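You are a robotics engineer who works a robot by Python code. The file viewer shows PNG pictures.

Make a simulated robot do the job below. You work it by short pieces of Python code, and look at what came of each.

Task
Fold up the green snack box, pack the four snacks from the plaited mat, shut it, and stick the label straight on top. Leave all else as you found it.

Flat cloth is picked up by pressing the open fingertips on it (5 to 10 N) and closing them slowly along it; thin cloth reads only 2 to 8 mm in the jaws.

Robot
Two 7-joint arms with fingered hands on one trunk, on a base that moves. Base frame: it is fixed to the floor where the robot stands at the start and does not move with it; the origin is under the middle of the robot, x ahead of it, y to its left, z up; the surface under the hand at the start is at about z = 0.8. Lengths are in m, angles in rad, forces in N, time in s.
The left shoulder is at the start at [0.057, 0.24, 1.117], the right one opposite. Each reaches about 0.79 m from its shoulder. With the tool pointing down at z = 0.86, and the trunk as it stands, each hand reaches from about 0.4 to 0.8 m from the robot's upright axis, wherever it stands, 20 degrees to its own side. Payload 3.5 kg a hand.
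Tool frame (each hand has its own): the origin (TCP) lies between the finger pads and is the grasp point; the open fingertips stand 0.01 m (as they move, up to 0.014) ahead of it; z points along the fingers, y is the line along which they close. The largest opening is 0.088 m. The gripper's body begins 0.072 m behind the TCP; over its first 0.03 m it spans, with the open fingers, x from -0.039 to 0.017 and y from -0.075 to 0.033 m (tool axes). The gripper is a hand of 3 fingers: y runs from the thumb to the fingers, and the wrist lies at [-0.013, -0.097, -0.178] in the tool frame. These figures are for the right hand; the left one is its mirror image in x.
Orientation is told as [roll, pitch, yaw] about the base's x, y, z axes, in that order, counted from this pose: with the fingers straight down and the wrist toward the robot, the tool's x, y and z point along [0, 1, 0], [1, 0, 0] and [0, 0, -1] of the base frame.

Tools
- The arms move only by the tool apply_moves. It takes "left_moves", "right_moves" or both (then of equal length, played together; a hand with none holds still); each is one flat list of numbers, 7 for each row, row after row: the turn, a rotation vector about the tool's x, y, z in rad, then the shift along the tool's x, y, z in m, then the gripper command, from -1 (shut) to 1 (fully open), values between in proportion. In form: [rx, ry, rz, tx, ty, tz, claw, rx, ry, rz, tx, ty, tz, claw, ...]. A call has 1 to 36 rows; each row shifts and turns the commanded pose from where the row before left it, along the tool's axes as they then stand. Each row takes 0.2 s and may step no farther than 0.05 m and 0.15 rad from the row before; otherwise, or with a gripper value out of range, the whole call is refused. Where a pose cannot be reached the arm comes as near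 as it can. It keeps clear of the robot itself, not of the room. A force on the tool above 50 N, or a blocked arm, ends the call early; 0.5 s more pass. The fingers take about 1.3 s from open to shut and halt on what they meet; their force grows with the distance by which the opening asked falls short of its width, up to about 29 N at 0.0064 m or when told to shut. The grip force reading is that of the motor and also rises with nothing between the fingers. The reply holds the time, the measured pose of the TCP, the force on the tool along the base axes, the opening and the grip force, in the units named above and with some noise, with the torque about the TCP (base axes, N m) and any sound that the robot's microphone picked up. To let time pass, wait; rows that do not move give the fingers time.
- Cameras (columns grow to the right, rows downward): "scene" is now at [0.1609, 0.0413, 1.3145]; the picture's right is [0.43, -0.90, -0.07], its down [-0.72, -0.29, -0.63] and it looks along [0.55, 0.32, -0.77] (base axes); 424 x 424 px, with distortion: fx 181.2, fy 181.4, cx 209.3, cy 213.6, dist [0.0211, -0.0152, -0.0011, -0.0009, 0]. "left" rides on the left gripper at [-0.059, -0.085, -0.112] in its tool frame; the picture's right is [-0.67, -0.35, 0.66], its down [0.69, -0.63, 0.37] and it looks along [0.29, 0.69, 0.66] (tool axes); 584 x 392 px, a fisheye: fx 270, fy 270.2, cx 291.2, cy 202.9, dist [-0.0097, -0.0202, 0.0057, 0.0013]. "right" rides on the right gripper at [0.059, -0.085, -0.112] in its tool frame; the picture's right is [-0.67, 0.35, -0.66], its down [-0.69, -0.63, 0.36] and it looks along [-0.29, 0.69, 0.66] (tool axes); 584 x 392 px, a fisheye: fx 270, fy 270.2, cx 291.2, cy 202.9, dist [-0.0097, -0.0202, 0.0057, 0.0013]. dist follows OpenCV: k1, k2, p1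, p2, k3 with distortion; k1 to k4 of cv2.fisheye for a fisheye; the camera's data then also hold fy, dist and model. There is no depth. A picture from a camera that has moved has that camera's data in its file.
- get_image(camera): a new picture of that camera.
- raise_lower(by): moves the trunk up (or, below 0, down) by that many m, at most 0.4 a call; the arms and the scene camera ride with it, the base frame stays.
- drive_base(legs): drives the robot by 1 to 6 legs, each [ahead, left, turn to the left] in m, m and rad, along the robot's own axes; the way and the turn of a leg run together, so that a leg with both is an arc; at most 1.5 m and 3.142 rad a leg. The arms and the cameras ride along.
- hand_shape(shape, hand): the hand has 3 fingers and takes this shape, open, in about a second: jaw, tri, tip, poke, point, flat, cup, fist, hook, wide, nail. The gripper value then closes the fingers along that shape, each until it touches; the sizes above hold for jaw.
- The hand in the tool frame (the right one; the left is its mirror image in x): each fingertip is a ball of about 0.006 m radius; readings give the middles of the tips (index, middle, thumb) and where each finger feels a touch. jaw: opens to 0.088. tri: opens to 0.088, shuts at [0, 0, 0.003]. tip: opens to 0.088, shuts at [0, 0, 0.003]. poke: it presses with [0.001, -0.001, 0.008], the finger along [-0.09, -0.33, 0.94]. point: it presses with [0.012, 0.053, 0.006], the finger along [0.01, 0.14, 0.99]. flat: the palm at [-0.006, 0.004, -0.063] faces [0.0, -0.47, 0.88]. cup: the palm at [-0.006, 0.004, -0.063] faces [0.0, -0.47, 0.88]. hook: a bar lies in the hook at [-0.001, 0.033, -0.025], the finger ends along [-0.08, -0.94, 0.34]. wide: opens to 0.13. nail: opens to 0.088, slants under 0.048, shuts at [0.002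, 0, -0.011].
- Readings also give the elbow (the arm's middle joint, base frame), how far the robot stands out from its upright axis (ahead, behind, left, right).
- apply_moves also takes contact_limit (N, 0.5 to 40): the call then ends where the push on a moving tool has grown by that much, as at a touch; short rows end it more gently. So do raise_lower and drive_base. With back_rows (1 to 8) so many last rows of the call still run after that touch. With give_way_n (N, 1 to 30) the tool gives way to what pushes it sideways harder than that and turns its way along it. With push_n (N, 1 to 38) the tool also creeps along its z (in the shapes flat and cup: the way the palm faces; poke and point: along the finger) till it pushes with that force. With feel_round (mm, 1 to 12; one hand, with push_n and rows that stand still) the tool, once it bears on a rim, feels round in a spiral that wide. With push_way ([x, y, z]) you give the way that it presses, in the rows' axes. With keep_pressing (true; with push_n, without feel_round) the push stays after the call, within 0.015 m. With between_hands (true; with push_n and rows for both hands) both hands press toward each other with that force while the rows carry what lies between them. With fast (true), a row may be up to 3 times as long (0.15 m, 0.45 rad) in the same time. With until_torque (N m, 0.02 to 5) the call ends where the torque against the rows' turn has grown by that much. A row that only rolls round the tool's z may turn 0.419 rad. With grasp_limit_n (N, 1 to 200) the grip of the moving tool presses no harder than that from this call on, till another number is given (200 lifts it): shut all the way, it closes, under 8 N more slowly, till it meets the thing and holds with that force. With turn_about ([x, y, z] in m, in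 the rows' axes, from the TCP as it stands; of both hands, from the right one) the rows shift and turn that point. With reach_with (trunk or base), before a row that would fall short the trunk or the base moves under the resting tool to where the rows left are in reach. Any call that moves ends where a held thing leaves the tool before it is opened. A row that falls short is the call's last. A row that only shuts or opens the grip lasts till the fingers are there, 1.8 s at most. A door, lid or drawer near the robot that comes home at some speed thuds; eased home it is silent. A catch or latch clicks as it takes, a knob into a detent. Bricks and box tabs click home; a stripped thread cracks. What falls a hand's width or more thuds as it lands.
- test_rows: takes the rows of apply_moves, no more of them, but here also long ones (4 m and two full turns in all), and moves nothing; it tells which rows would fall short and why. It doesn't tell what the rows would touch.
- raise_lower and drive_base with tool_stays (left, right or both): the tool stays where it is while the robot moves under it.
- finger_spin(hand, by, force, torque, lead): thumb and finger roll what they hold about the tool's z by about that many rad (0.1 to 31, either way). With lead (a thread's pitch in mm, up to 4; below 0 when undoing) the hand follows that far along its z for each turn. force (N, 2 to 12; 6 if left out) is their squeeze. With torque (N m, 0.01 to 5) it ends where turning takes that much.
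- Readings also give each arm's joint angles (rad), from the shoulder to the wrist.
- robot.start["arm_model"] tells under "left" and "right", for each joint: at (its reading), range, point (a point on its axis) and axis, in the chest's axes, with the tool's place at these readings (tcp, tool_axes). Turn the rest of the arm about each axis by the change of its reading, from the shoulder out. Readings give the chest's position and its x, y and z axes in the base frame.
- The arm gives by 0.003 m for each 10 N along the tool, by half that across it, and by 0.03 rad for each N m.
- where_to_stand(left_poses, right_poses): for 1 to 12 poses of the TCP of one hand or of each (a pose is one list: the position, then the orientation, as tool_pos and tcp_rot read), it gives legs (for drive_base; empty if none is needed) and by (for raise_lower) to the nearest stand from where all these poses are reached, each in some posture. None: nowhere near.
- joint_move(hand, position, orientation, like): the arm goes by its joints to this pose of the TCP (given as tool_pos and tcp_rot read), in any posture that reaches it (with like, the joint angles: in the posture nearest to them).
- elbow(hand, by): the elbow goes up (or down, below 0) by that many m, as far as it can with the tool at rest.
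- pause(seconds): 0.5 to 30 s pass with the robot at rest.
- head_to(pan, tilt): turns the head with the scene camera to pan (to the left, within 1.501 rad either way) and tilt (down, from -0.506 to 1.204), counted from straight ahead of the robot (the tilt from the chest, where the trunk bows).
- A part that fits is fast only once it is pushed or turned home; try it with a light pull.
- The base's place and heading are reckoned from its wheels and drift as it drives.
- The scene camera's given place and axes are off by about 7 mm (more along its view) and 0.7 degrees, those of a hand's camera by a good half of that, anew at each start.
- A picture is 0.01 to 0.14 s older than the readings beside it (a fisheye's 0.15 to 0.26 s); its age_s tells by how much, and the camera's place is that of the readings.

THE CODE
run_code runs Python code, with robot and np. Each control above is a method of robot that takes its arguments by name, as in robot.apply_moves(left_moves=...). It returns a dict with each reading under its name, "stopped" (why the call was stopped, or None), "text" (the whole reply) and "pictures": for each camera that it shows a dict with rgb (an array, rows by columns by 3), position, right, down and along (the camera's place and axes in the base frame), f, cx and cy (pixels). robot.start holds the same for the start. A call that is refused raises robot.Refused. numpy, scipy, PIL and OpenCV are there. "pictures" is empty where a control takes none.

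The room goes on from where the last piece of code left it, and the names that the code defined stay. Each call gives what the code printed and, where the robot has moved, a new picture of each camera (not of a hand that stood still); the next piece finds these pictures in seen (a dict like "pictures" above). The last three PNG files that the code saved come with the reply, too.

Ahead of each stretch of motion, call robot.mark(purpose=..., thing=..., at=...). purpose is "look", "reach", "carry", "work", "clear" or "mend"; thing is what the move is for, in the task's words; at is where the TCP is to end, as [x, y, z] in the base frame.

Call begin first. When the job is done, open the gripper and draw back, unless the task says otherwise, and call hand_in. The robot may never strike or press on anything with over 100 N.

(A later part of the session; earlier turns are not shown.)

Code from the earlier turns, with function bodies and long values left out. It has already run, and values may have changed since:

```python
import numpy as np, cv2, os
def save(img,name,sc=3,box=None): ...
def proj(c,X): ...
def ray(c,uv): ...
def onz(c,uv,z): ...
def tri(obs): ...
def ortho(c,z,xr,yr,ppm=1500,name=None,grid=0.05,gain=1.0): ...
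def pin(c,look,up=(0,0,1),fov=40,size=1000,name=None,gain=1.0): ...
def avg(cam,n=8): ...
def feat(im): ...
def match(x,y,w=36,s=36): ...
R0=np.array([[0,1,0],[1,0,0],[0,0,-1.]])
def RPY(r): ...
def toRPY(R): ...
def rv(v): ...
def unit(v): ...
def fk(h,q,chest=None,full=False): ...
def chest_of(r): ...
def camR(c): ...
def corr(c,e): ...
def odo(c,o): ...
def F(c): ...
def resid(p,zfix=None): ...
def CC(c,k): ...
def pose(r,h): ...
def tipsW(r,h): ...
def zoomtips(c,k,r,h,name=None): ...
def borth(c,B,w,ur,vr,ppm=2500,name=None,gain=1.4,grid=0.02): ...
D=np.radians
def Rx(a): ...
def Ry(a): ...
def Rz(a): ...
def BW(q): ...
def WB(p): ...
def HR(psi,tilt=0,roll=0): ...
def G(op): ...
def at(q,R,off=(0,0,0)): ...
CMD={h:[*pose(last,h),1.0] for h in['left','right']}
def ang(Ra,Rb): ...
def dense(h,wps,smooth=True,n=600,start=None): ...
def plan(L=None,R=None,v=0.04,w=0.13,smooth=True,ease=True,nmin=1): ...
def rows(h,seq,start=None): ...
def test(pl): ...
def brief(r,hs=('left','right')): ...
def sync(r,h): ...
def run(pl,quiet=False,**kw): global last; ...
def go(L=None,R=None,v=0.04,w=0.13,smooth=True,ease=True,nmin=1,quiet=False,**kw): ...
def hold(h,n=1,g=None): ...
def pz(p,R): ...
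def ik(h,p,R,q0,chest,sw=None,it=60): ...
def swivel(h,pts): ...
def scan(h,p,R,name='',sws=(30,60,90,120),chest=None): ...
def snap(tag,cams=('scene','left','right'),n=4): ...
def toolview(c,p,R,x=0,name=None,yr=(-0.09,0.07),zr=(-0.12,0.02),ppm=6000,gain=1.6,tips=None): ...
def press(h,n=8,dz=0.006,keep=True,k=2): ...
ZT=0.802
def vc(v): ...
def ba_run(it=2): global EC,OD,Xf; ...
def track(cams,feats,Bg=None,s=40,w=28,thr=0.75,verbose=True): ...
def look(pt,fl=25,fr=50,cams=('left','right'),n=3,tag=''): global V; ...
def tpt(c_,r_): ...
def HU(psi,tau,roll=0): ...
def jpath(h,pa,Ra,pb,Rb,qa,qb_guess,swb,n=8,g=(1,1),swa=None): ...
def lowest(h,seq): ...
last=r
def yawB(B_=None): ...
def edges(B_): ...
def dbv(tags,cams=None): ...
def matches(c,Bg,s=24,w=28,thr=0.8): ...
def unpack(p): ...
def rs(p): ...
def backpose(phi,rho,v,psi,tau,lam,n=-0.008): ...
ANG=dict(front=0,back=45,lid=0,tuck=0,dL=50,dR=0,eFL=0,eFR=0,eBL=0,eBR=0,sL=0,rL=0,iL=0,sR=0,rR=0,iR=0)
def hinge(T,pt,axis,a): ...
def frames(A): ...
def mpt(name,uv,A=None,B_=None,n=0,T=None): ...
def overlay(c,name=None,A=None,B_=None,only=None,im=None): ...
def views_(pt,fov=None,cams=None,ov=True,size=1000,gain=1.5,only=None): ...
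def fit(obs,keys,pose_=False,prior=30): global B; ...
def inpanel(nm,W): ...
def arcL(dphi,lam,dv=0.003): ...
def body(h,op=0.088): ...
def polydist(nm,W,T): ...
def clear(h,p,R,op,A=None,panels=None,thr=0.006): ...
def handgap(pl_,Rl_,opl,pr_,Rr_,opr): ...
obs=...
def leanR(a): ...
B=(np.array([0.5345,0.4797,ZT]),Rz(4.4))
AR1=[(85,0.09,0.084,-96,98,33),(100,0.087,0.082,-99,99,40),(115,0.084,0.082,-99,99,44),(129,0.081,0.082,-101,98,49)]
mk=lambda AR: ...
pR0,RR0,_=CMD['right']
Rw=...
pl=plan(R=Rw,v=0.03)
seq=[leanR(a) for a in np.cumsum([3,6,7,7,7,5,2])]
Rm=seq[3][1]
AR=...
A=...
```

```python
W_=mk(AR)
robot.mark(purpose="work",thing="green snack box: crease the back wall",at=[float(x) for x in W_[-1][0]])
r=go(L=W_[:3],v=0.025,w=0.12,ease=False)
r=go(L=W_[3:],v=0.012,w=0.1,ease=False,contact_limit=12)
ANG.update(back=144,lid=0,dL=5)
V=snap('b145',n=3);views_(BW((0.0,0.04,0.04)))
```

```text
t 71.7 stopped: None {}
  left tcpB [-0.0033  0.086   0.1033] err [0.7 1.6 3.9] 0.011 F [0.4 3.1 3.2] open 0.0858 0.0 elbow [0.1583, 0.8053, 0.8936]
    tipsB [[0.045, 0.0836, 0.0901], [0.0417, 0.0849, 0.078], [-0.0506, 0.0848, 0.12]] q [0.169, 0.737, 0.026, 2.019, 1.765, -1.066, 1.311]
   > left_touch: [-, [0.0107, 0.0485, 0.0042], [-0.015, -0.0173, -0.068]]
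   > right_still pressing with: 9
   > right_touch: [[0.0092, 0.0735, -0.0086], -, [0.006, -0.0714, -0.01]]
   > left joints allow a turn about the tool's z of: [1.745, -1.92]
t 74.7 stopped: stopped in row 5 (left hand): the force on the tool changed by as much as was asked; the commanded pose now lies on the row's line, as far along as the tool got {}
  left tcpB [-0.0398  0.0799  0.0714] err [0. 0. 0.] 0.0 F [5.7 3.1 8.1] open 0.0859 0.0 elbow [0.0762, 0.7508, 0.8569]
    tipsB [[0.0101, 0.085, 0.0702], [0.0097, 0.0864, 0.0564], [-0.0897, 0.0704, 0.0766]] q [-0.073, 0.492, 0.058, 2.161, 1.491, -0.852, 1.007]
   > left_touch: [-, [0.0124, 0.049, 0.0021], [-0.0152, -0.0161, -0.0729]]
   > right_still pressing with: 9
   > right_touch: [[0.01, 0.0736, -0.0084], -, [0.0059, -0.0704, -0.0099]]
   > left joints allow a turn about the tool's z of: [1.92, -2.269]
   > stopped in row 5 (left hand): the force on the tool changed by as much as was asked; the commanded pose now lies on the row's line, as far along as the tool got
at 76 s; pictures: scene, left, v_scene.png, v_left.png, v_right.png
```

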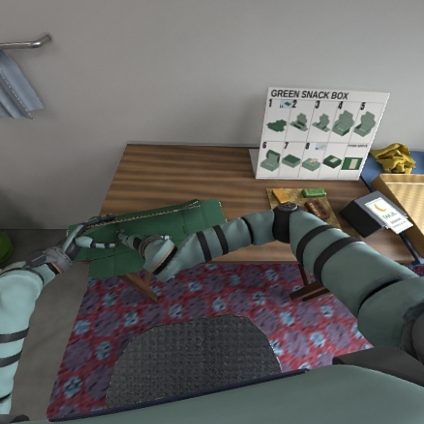

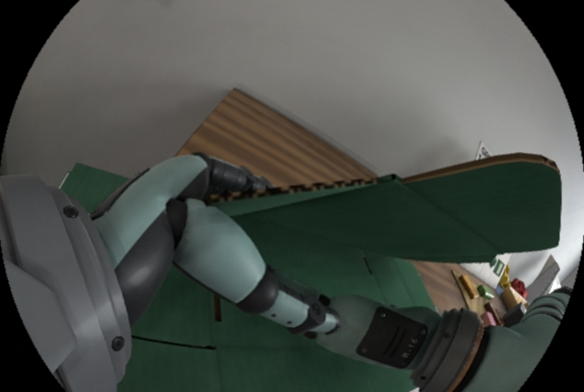

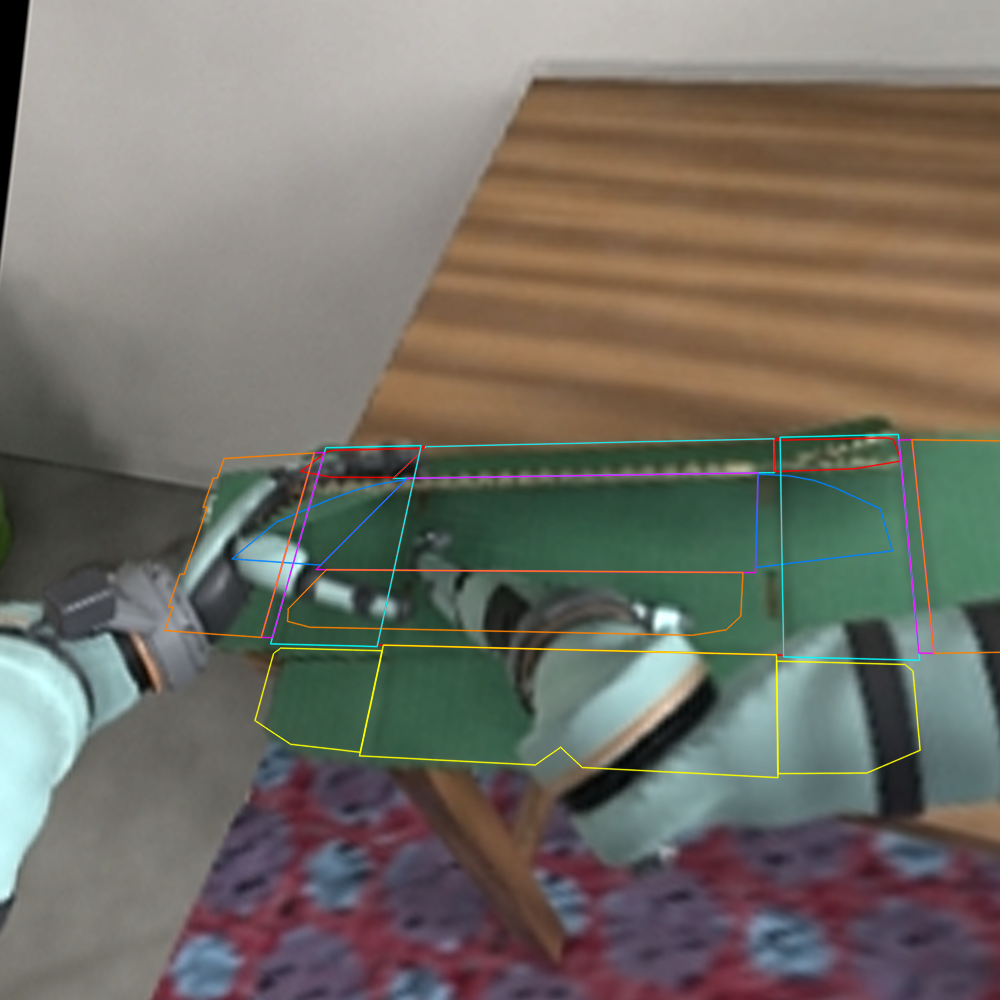

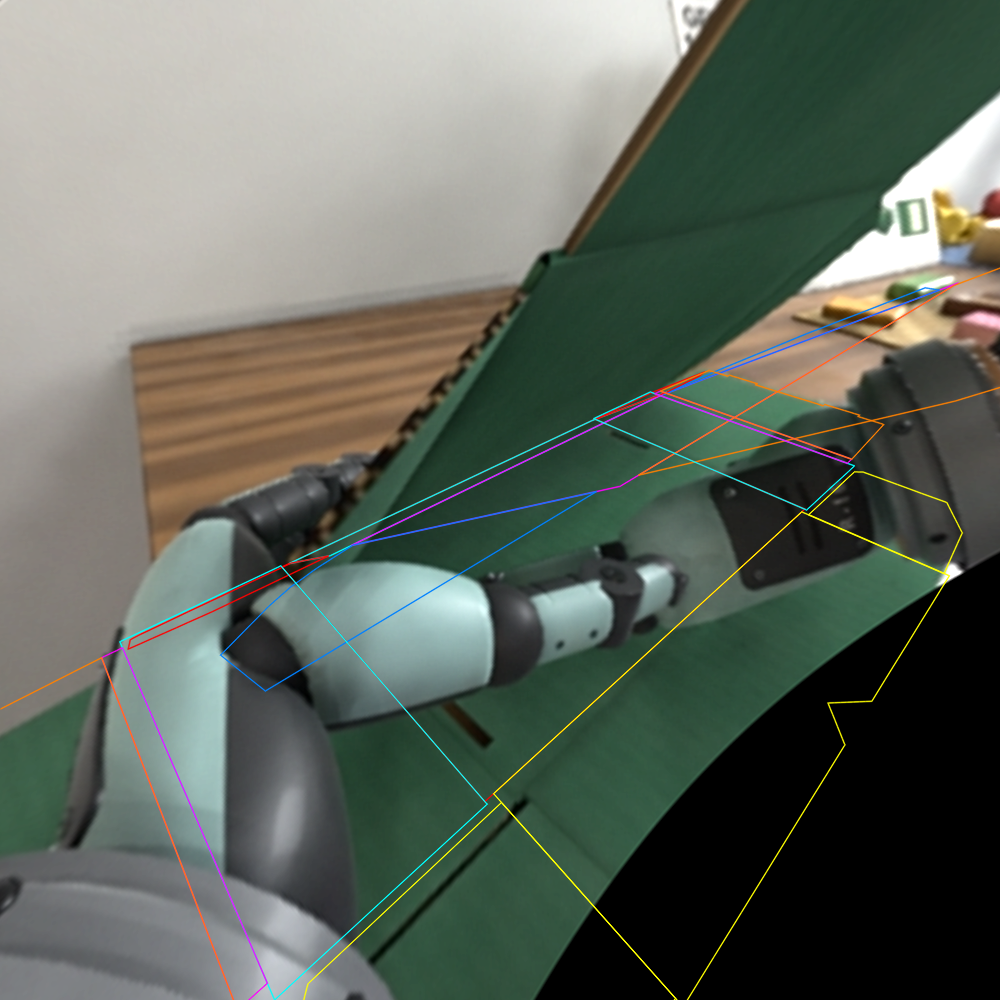

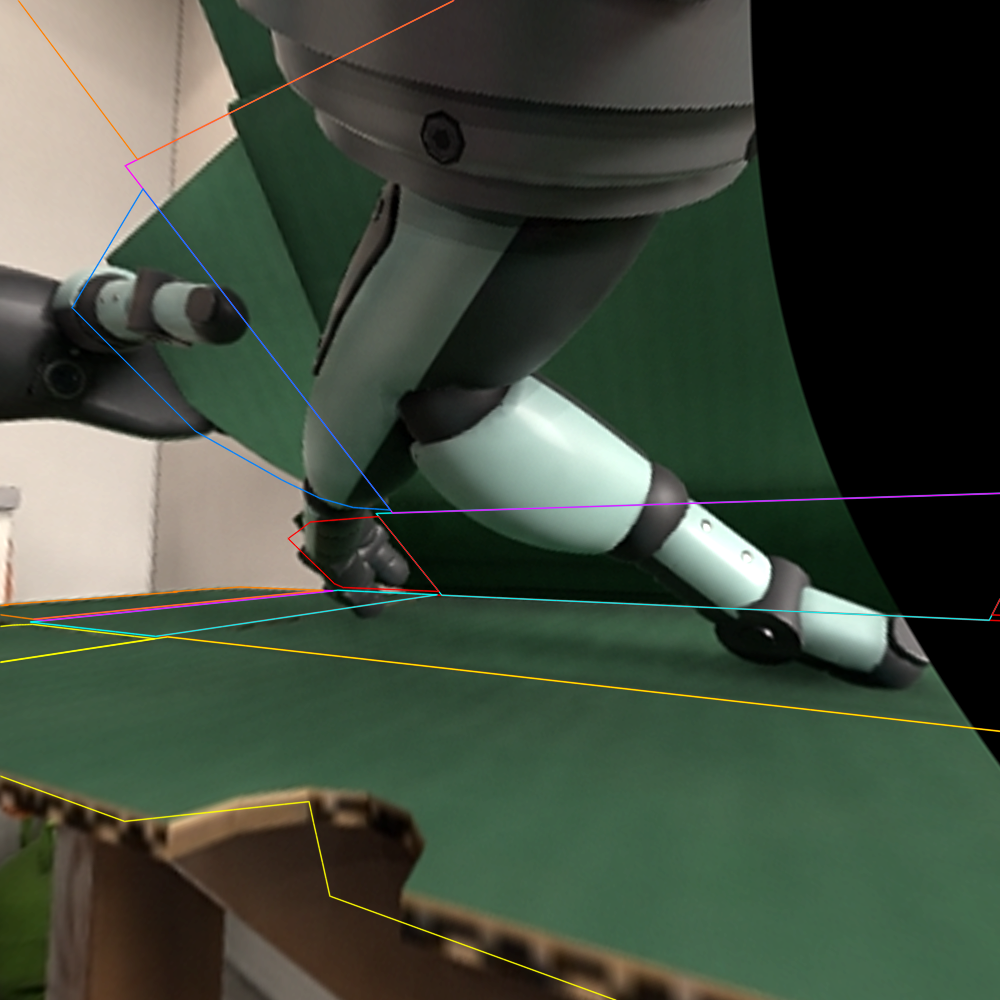

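```python
for s in(1,3,4):
    r=robot.pause(seconds=s);print(r['time'],r['left_mean force'],r['left_touch'],WB(tipsW(r,'left'))[1])
last=r
```

```text
78.8 [5.38, 3.51, 7.25] [None, [0.0106, 0.0484, 0.0031], [-0.0153, -0.0172, -0.0731]] [0.0076 0.0871 0.0557]
81.9 [4.67, 3.57, 6.6] [None, [0.0109, 0.0484, 0.0023], [-0.0151, -0.0172, -0.0738]] [0.0075 0.087  0.0557]
85.9 [4.6, 3.46, 6.77] [None, [0.0113, 0.0481, 0.0016], [-0.015, -0.0178, -0.0725]] [0.0074 0.087  0.0558]
at 86 s; pictures: scene
```

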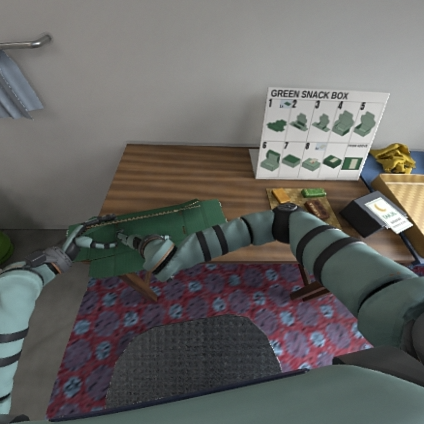

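```python
AR=[(124,0.084,0.087,-99,98,50),(108,0.087,0.088,-98,98,42),(92,0.09,0.09,-96,97,34),(76,0.093,0.094,-94,95,28),(68,0.097,0.115,-92,92,26),(66,0.10,0.17,-90,88,26)]
W_=mk(AR)
robot.mark(purpose="clear",thing="green snack box: back wall",at=[float(x) for x in W_[-1][0]])
r=go(L=W_,v=0.025,w=0.12)
ANG.update(back=78,lid=0,dL=20)
V=snap('brel2',n=3);views_(BW((0.04,0.04,0.05)))
```

```text
t 88.8 stopped: None {}
  left tcpB [0.0869 0.1674 0.1224] err [-0.2 -3.1 -5.3] 0.03 F [ 0.3 -0.1 -0.5] open 0.0794 0.1 elbow [0.2338, 0.8439, 0.9613]
    tipsB [[0.1217, 0.1677, 0.0862], [0.1103, 0.1661, 0.0776], [0.0558, 0.1641, 0.1619]] q [0.463, 0.979, -0.082, 1.546, 2.189, -1.274, 1.7]
   > right_still pressing with: 9
   > right_touch: [[0.0082, 0.074, -0.008], -, [0.0053, -0.0711, -0.0107]]
   > left joints allow a turn about the tool's z of: [2.094, -1.047]
at 90 s; pictures: scene, left, v_scene.png, v_left.png, v_right.png
```

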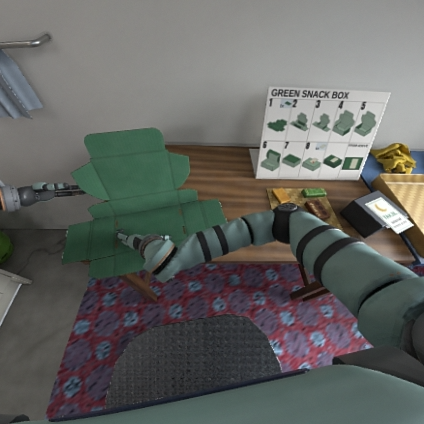

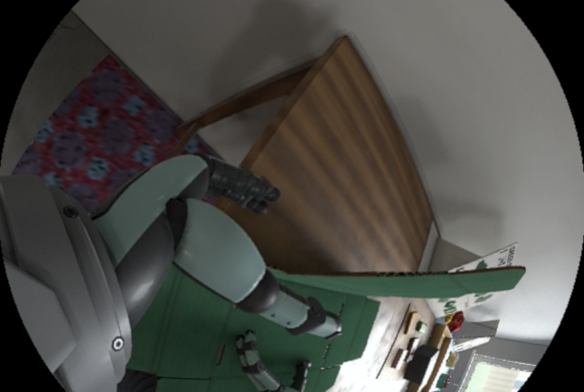

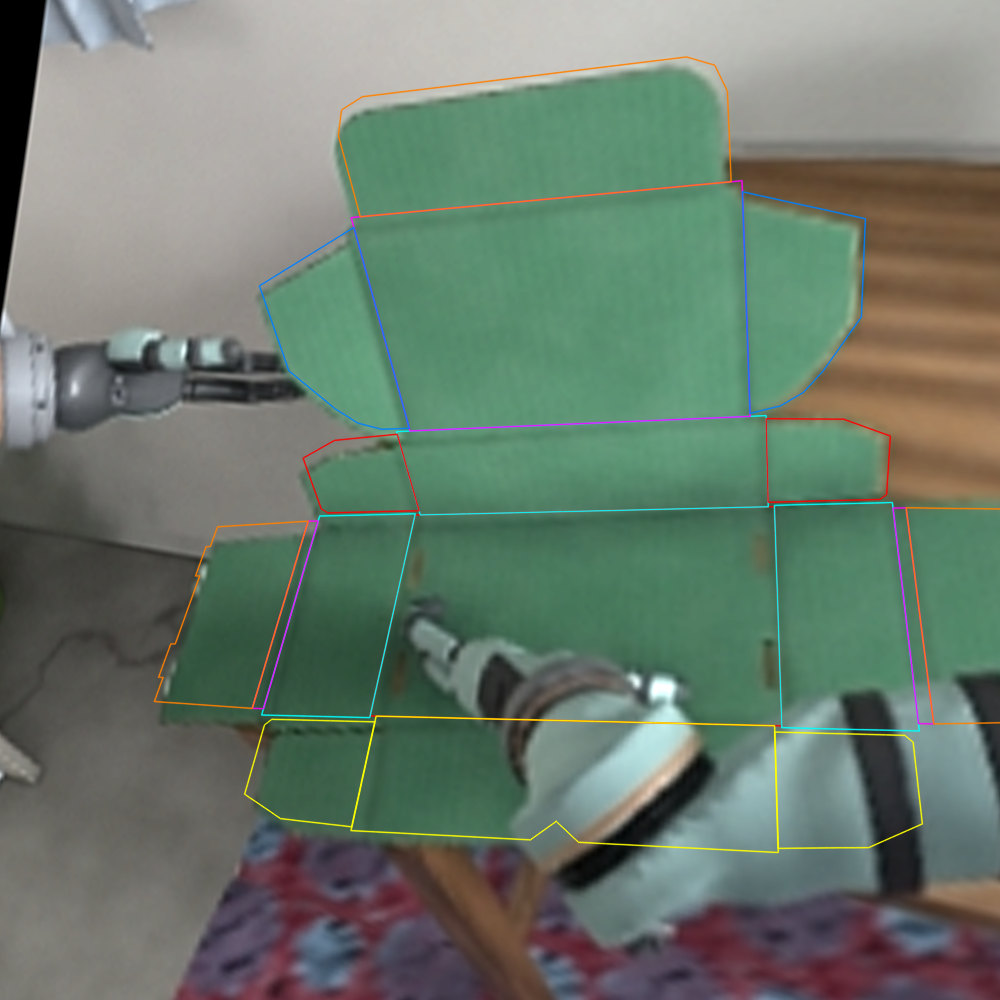

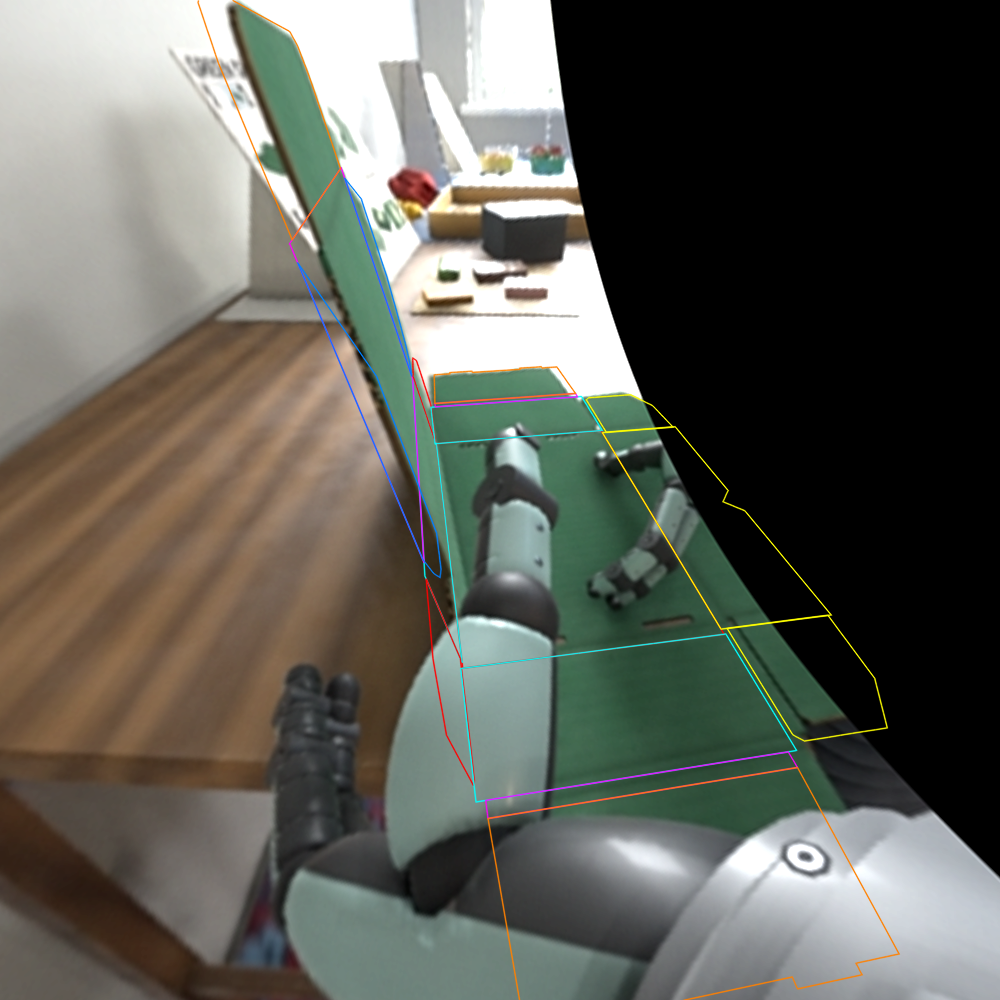

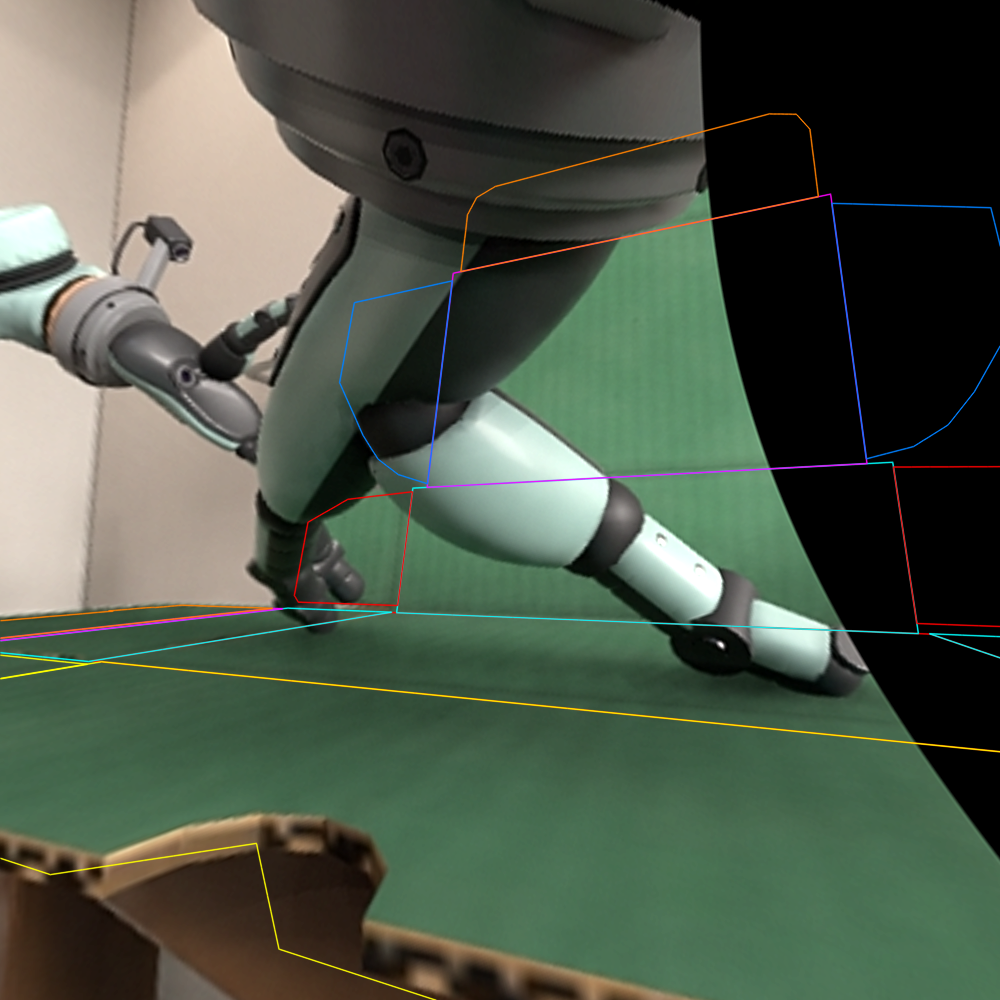

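```python
obs=[('scene','lid',(.2705,.098),(352,228)),('scene','lid',(.2705,-.098),(733,188)),('scene','base',(-.0365,.103),(399,673)),('scene','base',(-.0365,-.103),(768,663)),('scene','base',(.0365,.103),(417,568)),('scene','base',(.0365,-.103),(761,551)),
('scene','iL',(.064,.2455),(208,545)),('scene','iL',(-.064,.2455),(160,723)),('scene','sL',(-.071,.175),(268,731)),('scene','dL',(.246,.154),(260,295)),('scene','dR',(.246,-.154),(857,226)),('scene','eBR',(.118,-.1715),(886,440)),
('left','base',(-.0365,.103),(668,621)),('left','base',(.0365,-.103),(474,444)),('left','base',(-.0365,-.103),(560,436)),('left','sL',(-.071,.175),(800,722)),('left','lid',(.2705,.098),(320,248)),('left','lid',(.135,.098),(440,570))]
fit(obs,['back','lid','dL'],True);edges(B)
sync(last,'left')
RB_=HR(90,1.0,0);pB=at((0.0,-0.03,0.006),RB_)
def beak(q,head,pitch):
    R=B[1]@Rz(head)@Ry(-(90-pitch))@Rz(-90)@R0
    return at(q,R,(0,0,0.003)),R
CH=chest_of(last);q=np.array(last['left_joint angles'])
def frontpose(ph,rho,v,head,pitch,n=-0.009):
    return beak(np.array([-.07,v,0])+Ry(ph)@[-rho,0,n],head,pitch)
for ph,rho,v,hd_,pt,n in [(0,0.085,0.07,-25,8,-0.02),(0,0.05,0.06,-25,8,-0.016),(30,0.05,0.06,-25,10,-.009),(60,0.05,0.06,-25,18,-.009),(95,0.05,0.06,-22,30,-.009),(133,0.05,0.06,-20,42,-.009)]:
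    p,R=frontpose(ph,rho,v,hd_,pt,n);A=dict(ANG);A['front']=ph
    q,e,pts=ik('left',p,R,q,CH,D(55))
    print(ph,np.round(q,2),round(e,3),'wr',np.round(pts[5],2),'el',np.round(pts[3],2),clear('left',p,R,0,A,thr=0.004),handgap(p,R,0,pB-[0,0,.012],RB_,.13),clear('right',pB-[0,0,.012],RB_,.13,A,['front','lid','back']))
```

```text
{'back': np.float64(78.4), 'lid': np.float64(0.3), 'dL': np.float64(13.8)} [0.5322 0.4766 0.802 ] 7.01 res mm [4.8 4.3 0.5 3.4 0.8 2.2 2.5 2.7 0.9 4.5 6.  6.5 1.1 0.6 1.  8.1 2.  4. ]
left edge v at u=-.07,.07,.175,.22: [np.float64(0.2), np.float64(0.165), np.float64(0.139), np.float64(0.128)]  front edge u at v=.11,.06,0,-.11: [np.float64(-0.088), np.float64(-0.101), np.float64(-0.116), np.float64(-0.145)]
0 [-0.46  0.55 -0.2   2.15  2.18 -0.75  3.27] 0.0 wr [0.23 0.67 0.82] el [-0.03  0.75  0.9 ] [] mid-idx 141 []
0 [-0.31  0.64 -0.28  2.12  2.17 -0.61  3.29] 0.0 wr [0.27 0.67 0.82] el [0.01 0.77 0.89] ['mid/front -1', 'mDIP/front -1'] mid-idx 105 []
30 [-0.32  0.68 -0.23  2.25  1.96 -0.59  3.59] 0.0 wr [0.27 0.67 0.86] el [0.01 0.78 0.9 ] ['mid/front -6', 'thumb/front 0', 'tIP/front 4'] mid-iPIP 102 []
60 [-0.23  0.74 -0.19  2.34  1.64 -0.66  4.17] 0.0 wr [0.29 0.67 0.91] el [0.04 0.8  0.9 ] ['mid/front -3', 'thumb/front -0'] mid-iPIP 90 []
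95 [-0.04  0.82 -0.19  2.38  1.4  -0.84  4.81] 0.0 wr [0.33 0.66 0.95] el [0.1  0.82 0.9 ] ['mid/front -0', 'thumb/front 0'] mid-iProx 67 []
133 [ 0.18  0.85 -0.24  2.27  1.46 -1.06  5.14] 0.0 wr [0.38 0.65 0.98] el [0.16 0.82 0.91] ['idx/front 3', 'mid/front 3', 'thumb/front 1'] mid-iPIP 39 []
at 90 s; pictures: none, as the robot has not moved
```

```python
TH=np.array([0,-0.05,0.001])
def frontpose(ph,rho,v,psi,tau,n=-0.009):
    R=HR(psi,tau);return at(np.array([-.07,v,0])+Ry(ph)@[-rho,0,n],R,TH),R
FR=[(0,0.095,0.095,-40,78,-0.02),(0,0.047,0.062,-40,78,-0.02),(15,0.047,0.062,-40,78,-0.016),(35,0.049,0.062,-38,75,-.010),(60,0.05,0.062,-35,68,-.009),(95,0.05,0.062,-32,58,-.009),(115,0.05,0.062,-30,52,-.009),(134,0.05,0.062,-30,47,-.009)]
q=np.array([0,0.7,-0.2,2,1,-0.6,0.3])
for ph,rho,v,psi,tau,n in FR:
    p,R=frontpose(ph,rho,v,psi,tau,n);A=dict(ANG);A['front']=ph
    q,e,pts=ik('left',p,R,q,CH,D(55))
    print(ph,np.round(q,2),round(e,3),'wr',np.round(pts[5],2),'el',np.round(pts[3],2),clear('left',p,R,0.088,A,thr=0.004),handgap(p,R,0.088,pB-[0,0,.012],RB_,.13))
```

```text
0 [-0.47  0.5  -0.28  2.01 -0.31  0.94  0.1 ] 0.0 wr [0.21 0.66 0.77] el [-0.04  0.73  0.89] [] mid-iPIP 146
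0 [-0.21  0.67 -0.52  1.97  0.16  0.85 -0.26] 0.0 wr [0.26 0.64 0.77] el [0.04 0.78 0.88] ['tMP/front 4', 'tIP/front 3'] mid-iMCP 89
15 [-0.23  0.68 -0.5   2.04  0.2   0.8  -0.26] 0.0 wr [0.26 0.63 0.79] el [0.03 0.78 0.89] ['tIP/front 3'] mid-iMCP 95
35 [-0.24  0.73 -0.5   2.16  0.43  0.64 -0.39] 0.0 wr [0.26 0.63 0.82] el [0.03 0.79 0.89] ['thumb/front 2', 'tIP/front 1'] mid-iMCP 97
60 [-0.19  0.78 -0.49  2.29  1.01  0.45 -0.83] 0.0 wr [0.27 0.62 0.86] el [0.05 0.81 0.9 ] ['thumb/front 1'] mid-iMCP 89
95 [-0.05  0.82 -0.48  2.37  2.06  0.45 -1.76] 0.0 wr [0.3  0.62 0.91] el [0.09 0.82 0.9 ] ['thumb/front 1'] idx-palm 68
115 [ 0.05  0.83 -0.49  2.37  2.4   0.59 -2.1 ] 0.0 wr [0.32 0.61 0.92] el [0.12 0.82 0.9 ] ['thumb/front 1'] idx-palm 54
134 [ 0.13  0.83 -0.48  2.33  2.63  0.65 -2.29] 0.0 wr [0.34 0.61 0.93] el [0.14 0.82 0.9 ] ['thumb/front 1'] idx-palm 44
at 90 s; pictures: none, as the robot has not moved
```

```python
FR=[(0,0.085,0.085,-32,56,-0.036),(0,0.048,0.068,-32,56,-0.036),(12,0.049,0.066,-32,56,-0.030),(28,0.05,0.064,-32,55,-.018),(45,0.05,0.062,-32,54,-.010),(70,0.05,0.062,-32,51,-.009),(100,0.05,0.062,-32,47,-.009),(120,0.05,0.062,-32,44,-.009),(134,0.05,0.062,-32,42,-.009)]
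for sw in(40,60):
  q=np.array([0,0.7,-0.2,2,0,-0.6,0.3])
  for ph,rho,v,psi,tau,n in FR:
    p,R=frontpose(ph,rho,v,psi,tau,n);A=dict(ANG);A['front']=ph
    q,e,pts=ik('left',p,R,q,CH,D(sw))
    print(ph,np.round(q,2),round(e,3),'wr',np.round(pts[5],2),clear('left',p,R,0.088,A,thr=0.004) if sw==40 else '',handgap(p,R,0.088,pB-[0,0,.012],RB_,.13))
```

```text
0 [-0.48  0.5  -0.33  2.23  0.02  0.21  0.1 ] 0.0 wr [0.22 0.63 0.83] [] mid-iPIP 91
0 [-0.3   0.57 -0.42  2.18  0.93  0.19 -0.74] 0.0 wr [0.25 0.62 0.83] ['tMP/front 0'] mid-iPIP 52
12 [-0.31  0.59 -0.42  2.25  1.25  0.18 -1.05] 0.0 wr [0.25 0.61 0.84] [] mid-iProx 61
28 [-0.3   0.62 -0.41  2.35  2.    0.2  -1.78] 0.0 wr [0.25 0.61 0.87] ['tIP/front 2'] mid-iMCP 64
45 [-0.25  0.63 -0.39  2.41  2.47  0.28 -2.25] 0.0 wr [0.26 0.61 0.9 ] ['thumb/front 2', 'tIP/front -1'] mid-iMCP 65
70 [-0.16  0.63 -0.35  2.44  2.82  0.43 -2.61] 0.0 wr [0.28 0.61 0.92] ['thumb/front 1'] idx-iMCP 61
100 [-0.04  0.62 -0.31  2.42  3.01  0.6  -2.81] 0.0 wr [0.31 0.61 0.94] ['thumb/front 1'] idx-palm 50
120 [ 0.03  0.62 -0.3   2.37  3.09  0.68 -2.89] 0.0 wr [0.33 0.61 0.95] ['thumb/front 1'] idx-palm 41
134 [ 0.08  0.62 -0.3   2.33  3.12  0.72 -2.93] 0.0 wr [0.35 0.61 0.95] ['thumb/front 1'] idx-palm 37
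0 [-0.35  0.78 -0.55  2.24  1.03  0.45 -0.93] 0.0 wr [0.22 0.63 0.83]  mid-iPIP 91
0 [-0.14  0.83 -0.66  2.19  1.33  0.54 -1.18] 0.0 wr [0.25 0.62 0.83]  mid-iPIP 52
12 [-0.15  0.86 -0.66  2.26  1.43  0.56 -1.29] 0.0 wr [0.25 0.61 0.84]  mid-iProx 61
28 [-0.13  0.89 -0.64  2.36  1.68  0.56 -1.52] 0.0 wr [0.25 0.61 0.87]  mid-iMCP 64
45 [-0.09  0.91 -0.61  2.42  1.91  0.58 -1.72] 0.0 wr [0.26 0.61 0.9 ]  mid-iMCP 65
70 [-0.01  0.92 -0.56  2.45  2.24  0.62 -1.97] 0.0 wr [0.28 0.61 0.92]  idx-iMCP 61
100 [ 0.09  0.92 -0.52  2.43  2.55  0.68 -2.2 ] 0.0 wr [0.31 0.61 0.94]  idx-palm 50
120 [ 0.17  0.91 -0.51  2.38  2.7   0.71 -2.31] 0.0 wr [0.33 0.61 0.95]  idx-palm 41
134 [ 0.21  0.91 -0.52  2.34  2.78  0.72 -2.36] 0.0 wr [0.35 0.61 0.95]  idx-palm 37
at 90 s; pictures: none, as the robot has not moved
```

```python
FR=[(0,0.088,0.115,-58,66,-0.034),(0,0.049,0.055,-58,66,-0.034),(12,0.049,0.055,-58,66,-0.029),(28,0.05,0.055,-57,64,-.019),(45,0.05,0.055,-56,62,-.011),(70,0.05,0.055,-55,58,-.009),(100,0.05,0.055,-54,53,-.009),(120,0.05,0.055,-53,50,-.009),(134,0.05,0.055,-52,48,-.009)]
for sw in(45,65):
  q=np.array([0,0.7,-0.2,2,1.5,-0.8,-0.5])
  for ph,rho,v,psi,tau,n in FR:
    p,R=frontpose(ph,rho,v,psi,tau,n);A=dict(ANG);A['front']=ph
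    q,e,pts=ik('left',p,R,q,CH,D(sw))
    print(ph,np.round(q,2),round(e,3),'wr',np.round(pts[5],2),clear('left',p,R,0.088,A,thr=0.004) if sw==45 else '',handgap(p,R,0.088,pB-[0,0,.012],RB_,.13))
```

```text
0 [-0.39  0.35  0.05  1.98  2.63 -1.15 -1.6 ] 0.0 wr [0.26 0.72 0.8 ] [] mid-iPIP 126
0 [-0.21  0.52 -0.24  1.96  2.72 -0.77 -1.91] 0.0 wr [0.3  0.67 0.8 ] ['tMP/front -2', 'thenar/front 1', 'flange/eFL 3'] mid-iMCP 68
12 [-0.23  0.53 -0.23  2.03  2.68 -0.73 -1.87] 0.0 wr [0.3  0.67 0.81] ['tMP/front 1'] mid-iMCP 74
28 [-0.24  0.56 -0.21  2.14  2.53 -0.62 -1.74] 0.0 wr [0.3  0.66 0.84] ['tIP/front 4'] mid-iMCP 77
45 [-0.21  0.58 -0.19  2.21  2.34 -0.51 -1.56] 0.0 wr [0.3  0.66 0.87] ['thumb/front 3', 'tIP/front -1'] mid-iMCP 76
70 [-0.14  0.62 -0.18  2.26  1.98 -0.44 -1.17] 0.0 wr [0.32 0.66 0.9 ] ['thumb/front 1', 'tIP/front 3'] mid-palm 69
100 [-0.03  0.65 -0.18  2.25  1.6  -0.46 -0.72] 0.0 wr [0.35 0.66 0.92] ['thumb/front 1'] mid-palm 52
120 [ 0.04  0.66 -0.19  2.22  1.44 -0.49 -0.53] 0.0 wr [0.37 0.65 0.93] ['thumb/front 1'] idx-palm 39
134 [ 0.08  0.66 -0.21  2.19  1.35 -0.51 -0.43] 0.0 wr [0.38 0.65 0.93] ['thumb/front 1'] idx-palm 28
0 [-0.37  0.63 -0.16  1.98  2.94 -0.94 -1.97] 0.0 wr [0.26 0.72 0.8 ]  mid-iPIP 126
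0 [-0.11  0.78 -0.48  1.97  3.28 -0.66 -2.43] 0.0 wr [0.3  0.67 0.8 ]  mid-iMCP 68
12 [-0.14  0.8  -0.46  2.04  3.26 -0.61 -2.42] 0.0 wr [0.3  0.67 0.81]  mid-iMCP 74
28 [-0.15  0.84 -0.43  2.15  3.23 -0.47 -2.43] 0.0 wr [0.3  0.66 0.84]  mid-iMCP 77
45 [-0.12  0.88 -0.4   2.22  3.2  -0.33 -2.42] 0.0 wr [0.3  0.66 0.87]  mid-iMCP 76
70 [-0.05  0.92 -0.38  2.27  2.99 -0.16 -2.21] 0.0 wr [0.32 0.66 0.9 ]  mid-palm 69
100 [ 0.09  1.   -0.45  2.26  3.17  0.01 -2.37] 0.001 wr [0.35 0.66 0.92]  mid-palm 52
120 [ 0.14  0.95 -0.41  2.23  4.07  0.14 -3.32] 0.0 wr [0.37 0.65 0.93]  idx-palm 39
134 [ 0.18  0.95 -0.43  2.2   3.92  0.18 -3.18] 0.0 wr [0.38 0.65 0.93]  idx-palm 28
at 90 s; pictures: none, as the robot has not moved
```

```python
FR=[(0,0.09,0.118,-62,60,-0.036),(0,0.05,0.058,-62,60,-0.036),(12,0.05,0.058,-62,60,-0.031),(28,0.05,0.058,-62,60,-.021),(45,0.05,0.058,-62,58,-.012),(70,0.05,0.058,-61,56,-.009),(100,0.05,0.06,-60,52,-.009),(120,0.05,0.062,-59,50,-.009),(134,0.05,0.062,-58,48,-.009)]
FW=[(*frontpose(*f),1) for f in FR]
pl0,Rl0,_=CMD['left']
pa=pl0+B[1]@[-0.02,0.045,0.0];pb=FW[0][0]+B[1]@[-0.005,0.012,0.075];Rb=FW[0][1]
jp=jpath('left',pa,Rl0,pb,Rb,last['left_joint angles'],[-0.3,0.5,0,2.1,2.2,-1,-1.3],45,n=8)
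Lw=[(pa,Rl0,1)]+jp+[FW[0]]
pR0,RR0,_=CMD['right']
Rw=[(pR0+[0,0,0.018],RR0,1),(pB+[-0.008,0.01,0.012],HR(85,0,-18),1),(pB,RB_,1)]
pl=plan(L=Lw,R=Rw,v=0.045,w=0.14);print(len(pl['left']))
for (p,R,g),(p2,R2,_) in zip(pl['left'],pl['right']): print(np.round(WB(p),3),clear('left',p,R,.088,thr=0.012),clear('right',p2,R2,.13,thr=0.004),handgap(p,R,.088,p2,R2,.13))
test(pl);test(plan(L=Lw+FW[1:],v=0.05,w=0.15,ease=False));
```

```text
jpath [ 0.3712  1.0298 -0.0003  1.5185  2.3042 -1.3444  1.6278] [-0.4041  0.397   0.2105  2.2538  2.4233 -1.1319 -1.1741] 0.0 0.0
23
[0.092 0.183 0.122] [] ['idx/base -5', 'thumb/base -4', 'iDIP/base 3'] mid-mDIP 151
[0.073 0.211 0.122] [] [] mid-mDIP 154
[0.055 0.199 0.113] [] [] mid-mDIP 135
[0.037 0.184 0.101] [] [] mid-mDIP 112
[0.019 0.174 0.093] [] [] mid-mDIP 94
[0.001 0.164 0.086] [] [] mid-mDIP 78
[-0.016  0.156  0.079] [] [] mid-mDIP 64
[-0.032  0.148  0.074] [] [] mid-mDIP 53
[-0.048  0.141  0.07 ] [] [] idx-mPIP 45
[-0.063  0.134  0.066] [] [] mid-mPIP 42
[-0.077  0.129  0.064] [] [] mid-mPIP 43
[-0.09   0.124  0.062] [] [] mid-mPIP 49
[-0.101  0.119  0.061] [] [] mid-mPIP 59
[-0.112  0.115  0.062] [] [] mid-mPIP 70
[-0.121  0.112  0.063] [] [] mid-iMCP 82
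[-0.129  0.11   0.065] [] [] mid-iMCP 91
[-0.137  0.108  0.068] [] [] mid-iMCP 102
[-0.143  0.108  0.072] [] [] mid-iMCP 114
[-0.15   0.109  0.079] [] [] mid-iMCP 129
[-0.154  0.109  0.083] [] ['idx/base 3', 'mid/base 3', 'thumb/base 2'] mid-iMCP 141
[-0.152  0.102  0.042] [] ['idx/base 1', 'mid/base 0', 'thumb/base -0'] mid-iProx 131
[-0.15   0.098  0.019] [] ['idx/base -0', 'mid/base -1', 'thumb/base -2', 'thumb/sR 4'] mid-iPIP 122
[-0.149  0.097  0.008] [] ['idx/base -1', 'mid/base -2', 'thumb/base -2', 'thumb/sR 3'] mid-iPIP 120
every row is in reach
left fingertips at the last pose, as now bent (base frame): [[0.385, 0.531, 0.851], [0.397, 0.539, 0.85], [0.359, 0.576, 0.765]]
right fingertips at the last pose, as now bent (base frame): [[0.524, 0.515, 0.819], [0.538, 0.518, 0.818], [0.545, 0.376, 0.819]]
every row is in reach
left fingertips at the last pose, as now bent (base frame): [[0.523, 0.479, 0.916], [0.534, 0.487, 0.915], [0.484, 0.535, 0.843]]
at 92 s; pictures: scene
```

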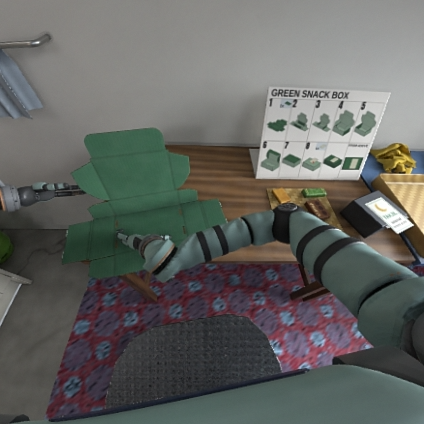

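```python
robot.mark(purpose="reach",thing="green snack box: front wall",at=[float(x) for x in FW[0][0]])
r=run(pl)
sync(r,'right');p,R,g=CMD['right'];tw=WB(tipsW(r,'right'));print(tw)
R2=HR(90,-0.5,0);p2=at((0.0,-0.03,-0.003),R2)
robot.mark(purpose="work",thing="green snack box: hold the base",at=[float(x) for x in p2])
r=run({'right':[((p+p2)/2,R2,1),(p2,R2,1),(p2,R2,1),(p2,R2,1)]},push_n=14,push_way=[float(x) for x in R2.T@[0,0,-1.]])
V=snap('prefront',n=3);views_(BW((-0.06,0.05,0.0)))
```

```text
t 97.7 stopped: None {}
  left tcpB [-0.1478  0.0961  0.0081] err [ 0.9 -0.5  0.3] 0.004 F [ 0.3 -0.3 -1.1] open 0.0794 0.1 elbow [-0.0133, 0.6676, 0.8498]
    tipsB [[-0.1396, 0.0705, 0.0504], [-0.1265, 0.0762, 0.0493], [-0.1592, 0.1174, -0.0362]] q [-0.353, 0.206, 0.19, 2.025, 2.405, -1.36, -1.267]
  right tcpB [-0.0005 -0.0292  0.0051] err [-0.6  0.7 -0.9] 0.01 F [ 0.6 -0.5  0.8] open 0.13 0.1 elbow [0.4335, 0.0965, 1.0467]
    tipsB [[-0.0056, 0.0406, 0.0177], [0.0086, 0.0418, 0.0162], [-0.0005, -0.1, 0.0175]] q [1.426, 0.466, -1.365, 1.377, 1.986, -0.951, -0.41]
   > left joints allow a turn about the tool's z of: [2.967, -1.396]
   > right joints allow a turn about the tool's z of: [0.349, -1.047]
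[[-0.0056  0.0406  0.0177]
 [ 0.0086  0.0418  0.0162]
 [-0.0005 -0.1     0.0175]]
t 99.1 stopped: None {}
  right tcpB [ 0.0015 -0.0306 -0.0073] err [0. 0. 0.] 0.0 F [ 0.1 -2.5 15.1] open 0.1299 0.0 elbow [0.431, 0.0997, 1.0413]
    tipsB [[-0.0032, 0.0397, 0.0049], [0.0114, 0.0421, 0.0065], [0.0012, -0.1014, 0.0051]] q [1.403, 0.45, -1.367, 1.347, 1.969, -0.941, -0.435]
   > left_mean force: [-0.06, 0.17, 0.09]
   > right_mean force: [0.73, -3.22, 14.64]
   > right_touch: [[0.0048, 0.0713, -0.0082], [-0.008, 0.0777, -0.0072], [0.0002, -0.0713, -0.0087]]
   > right joints allow a turn about the tool's z of: [0.349, -1.047]
at 100 s; pictures: scene, right, left, v_scene.png, v_left.png, v_right.png
```

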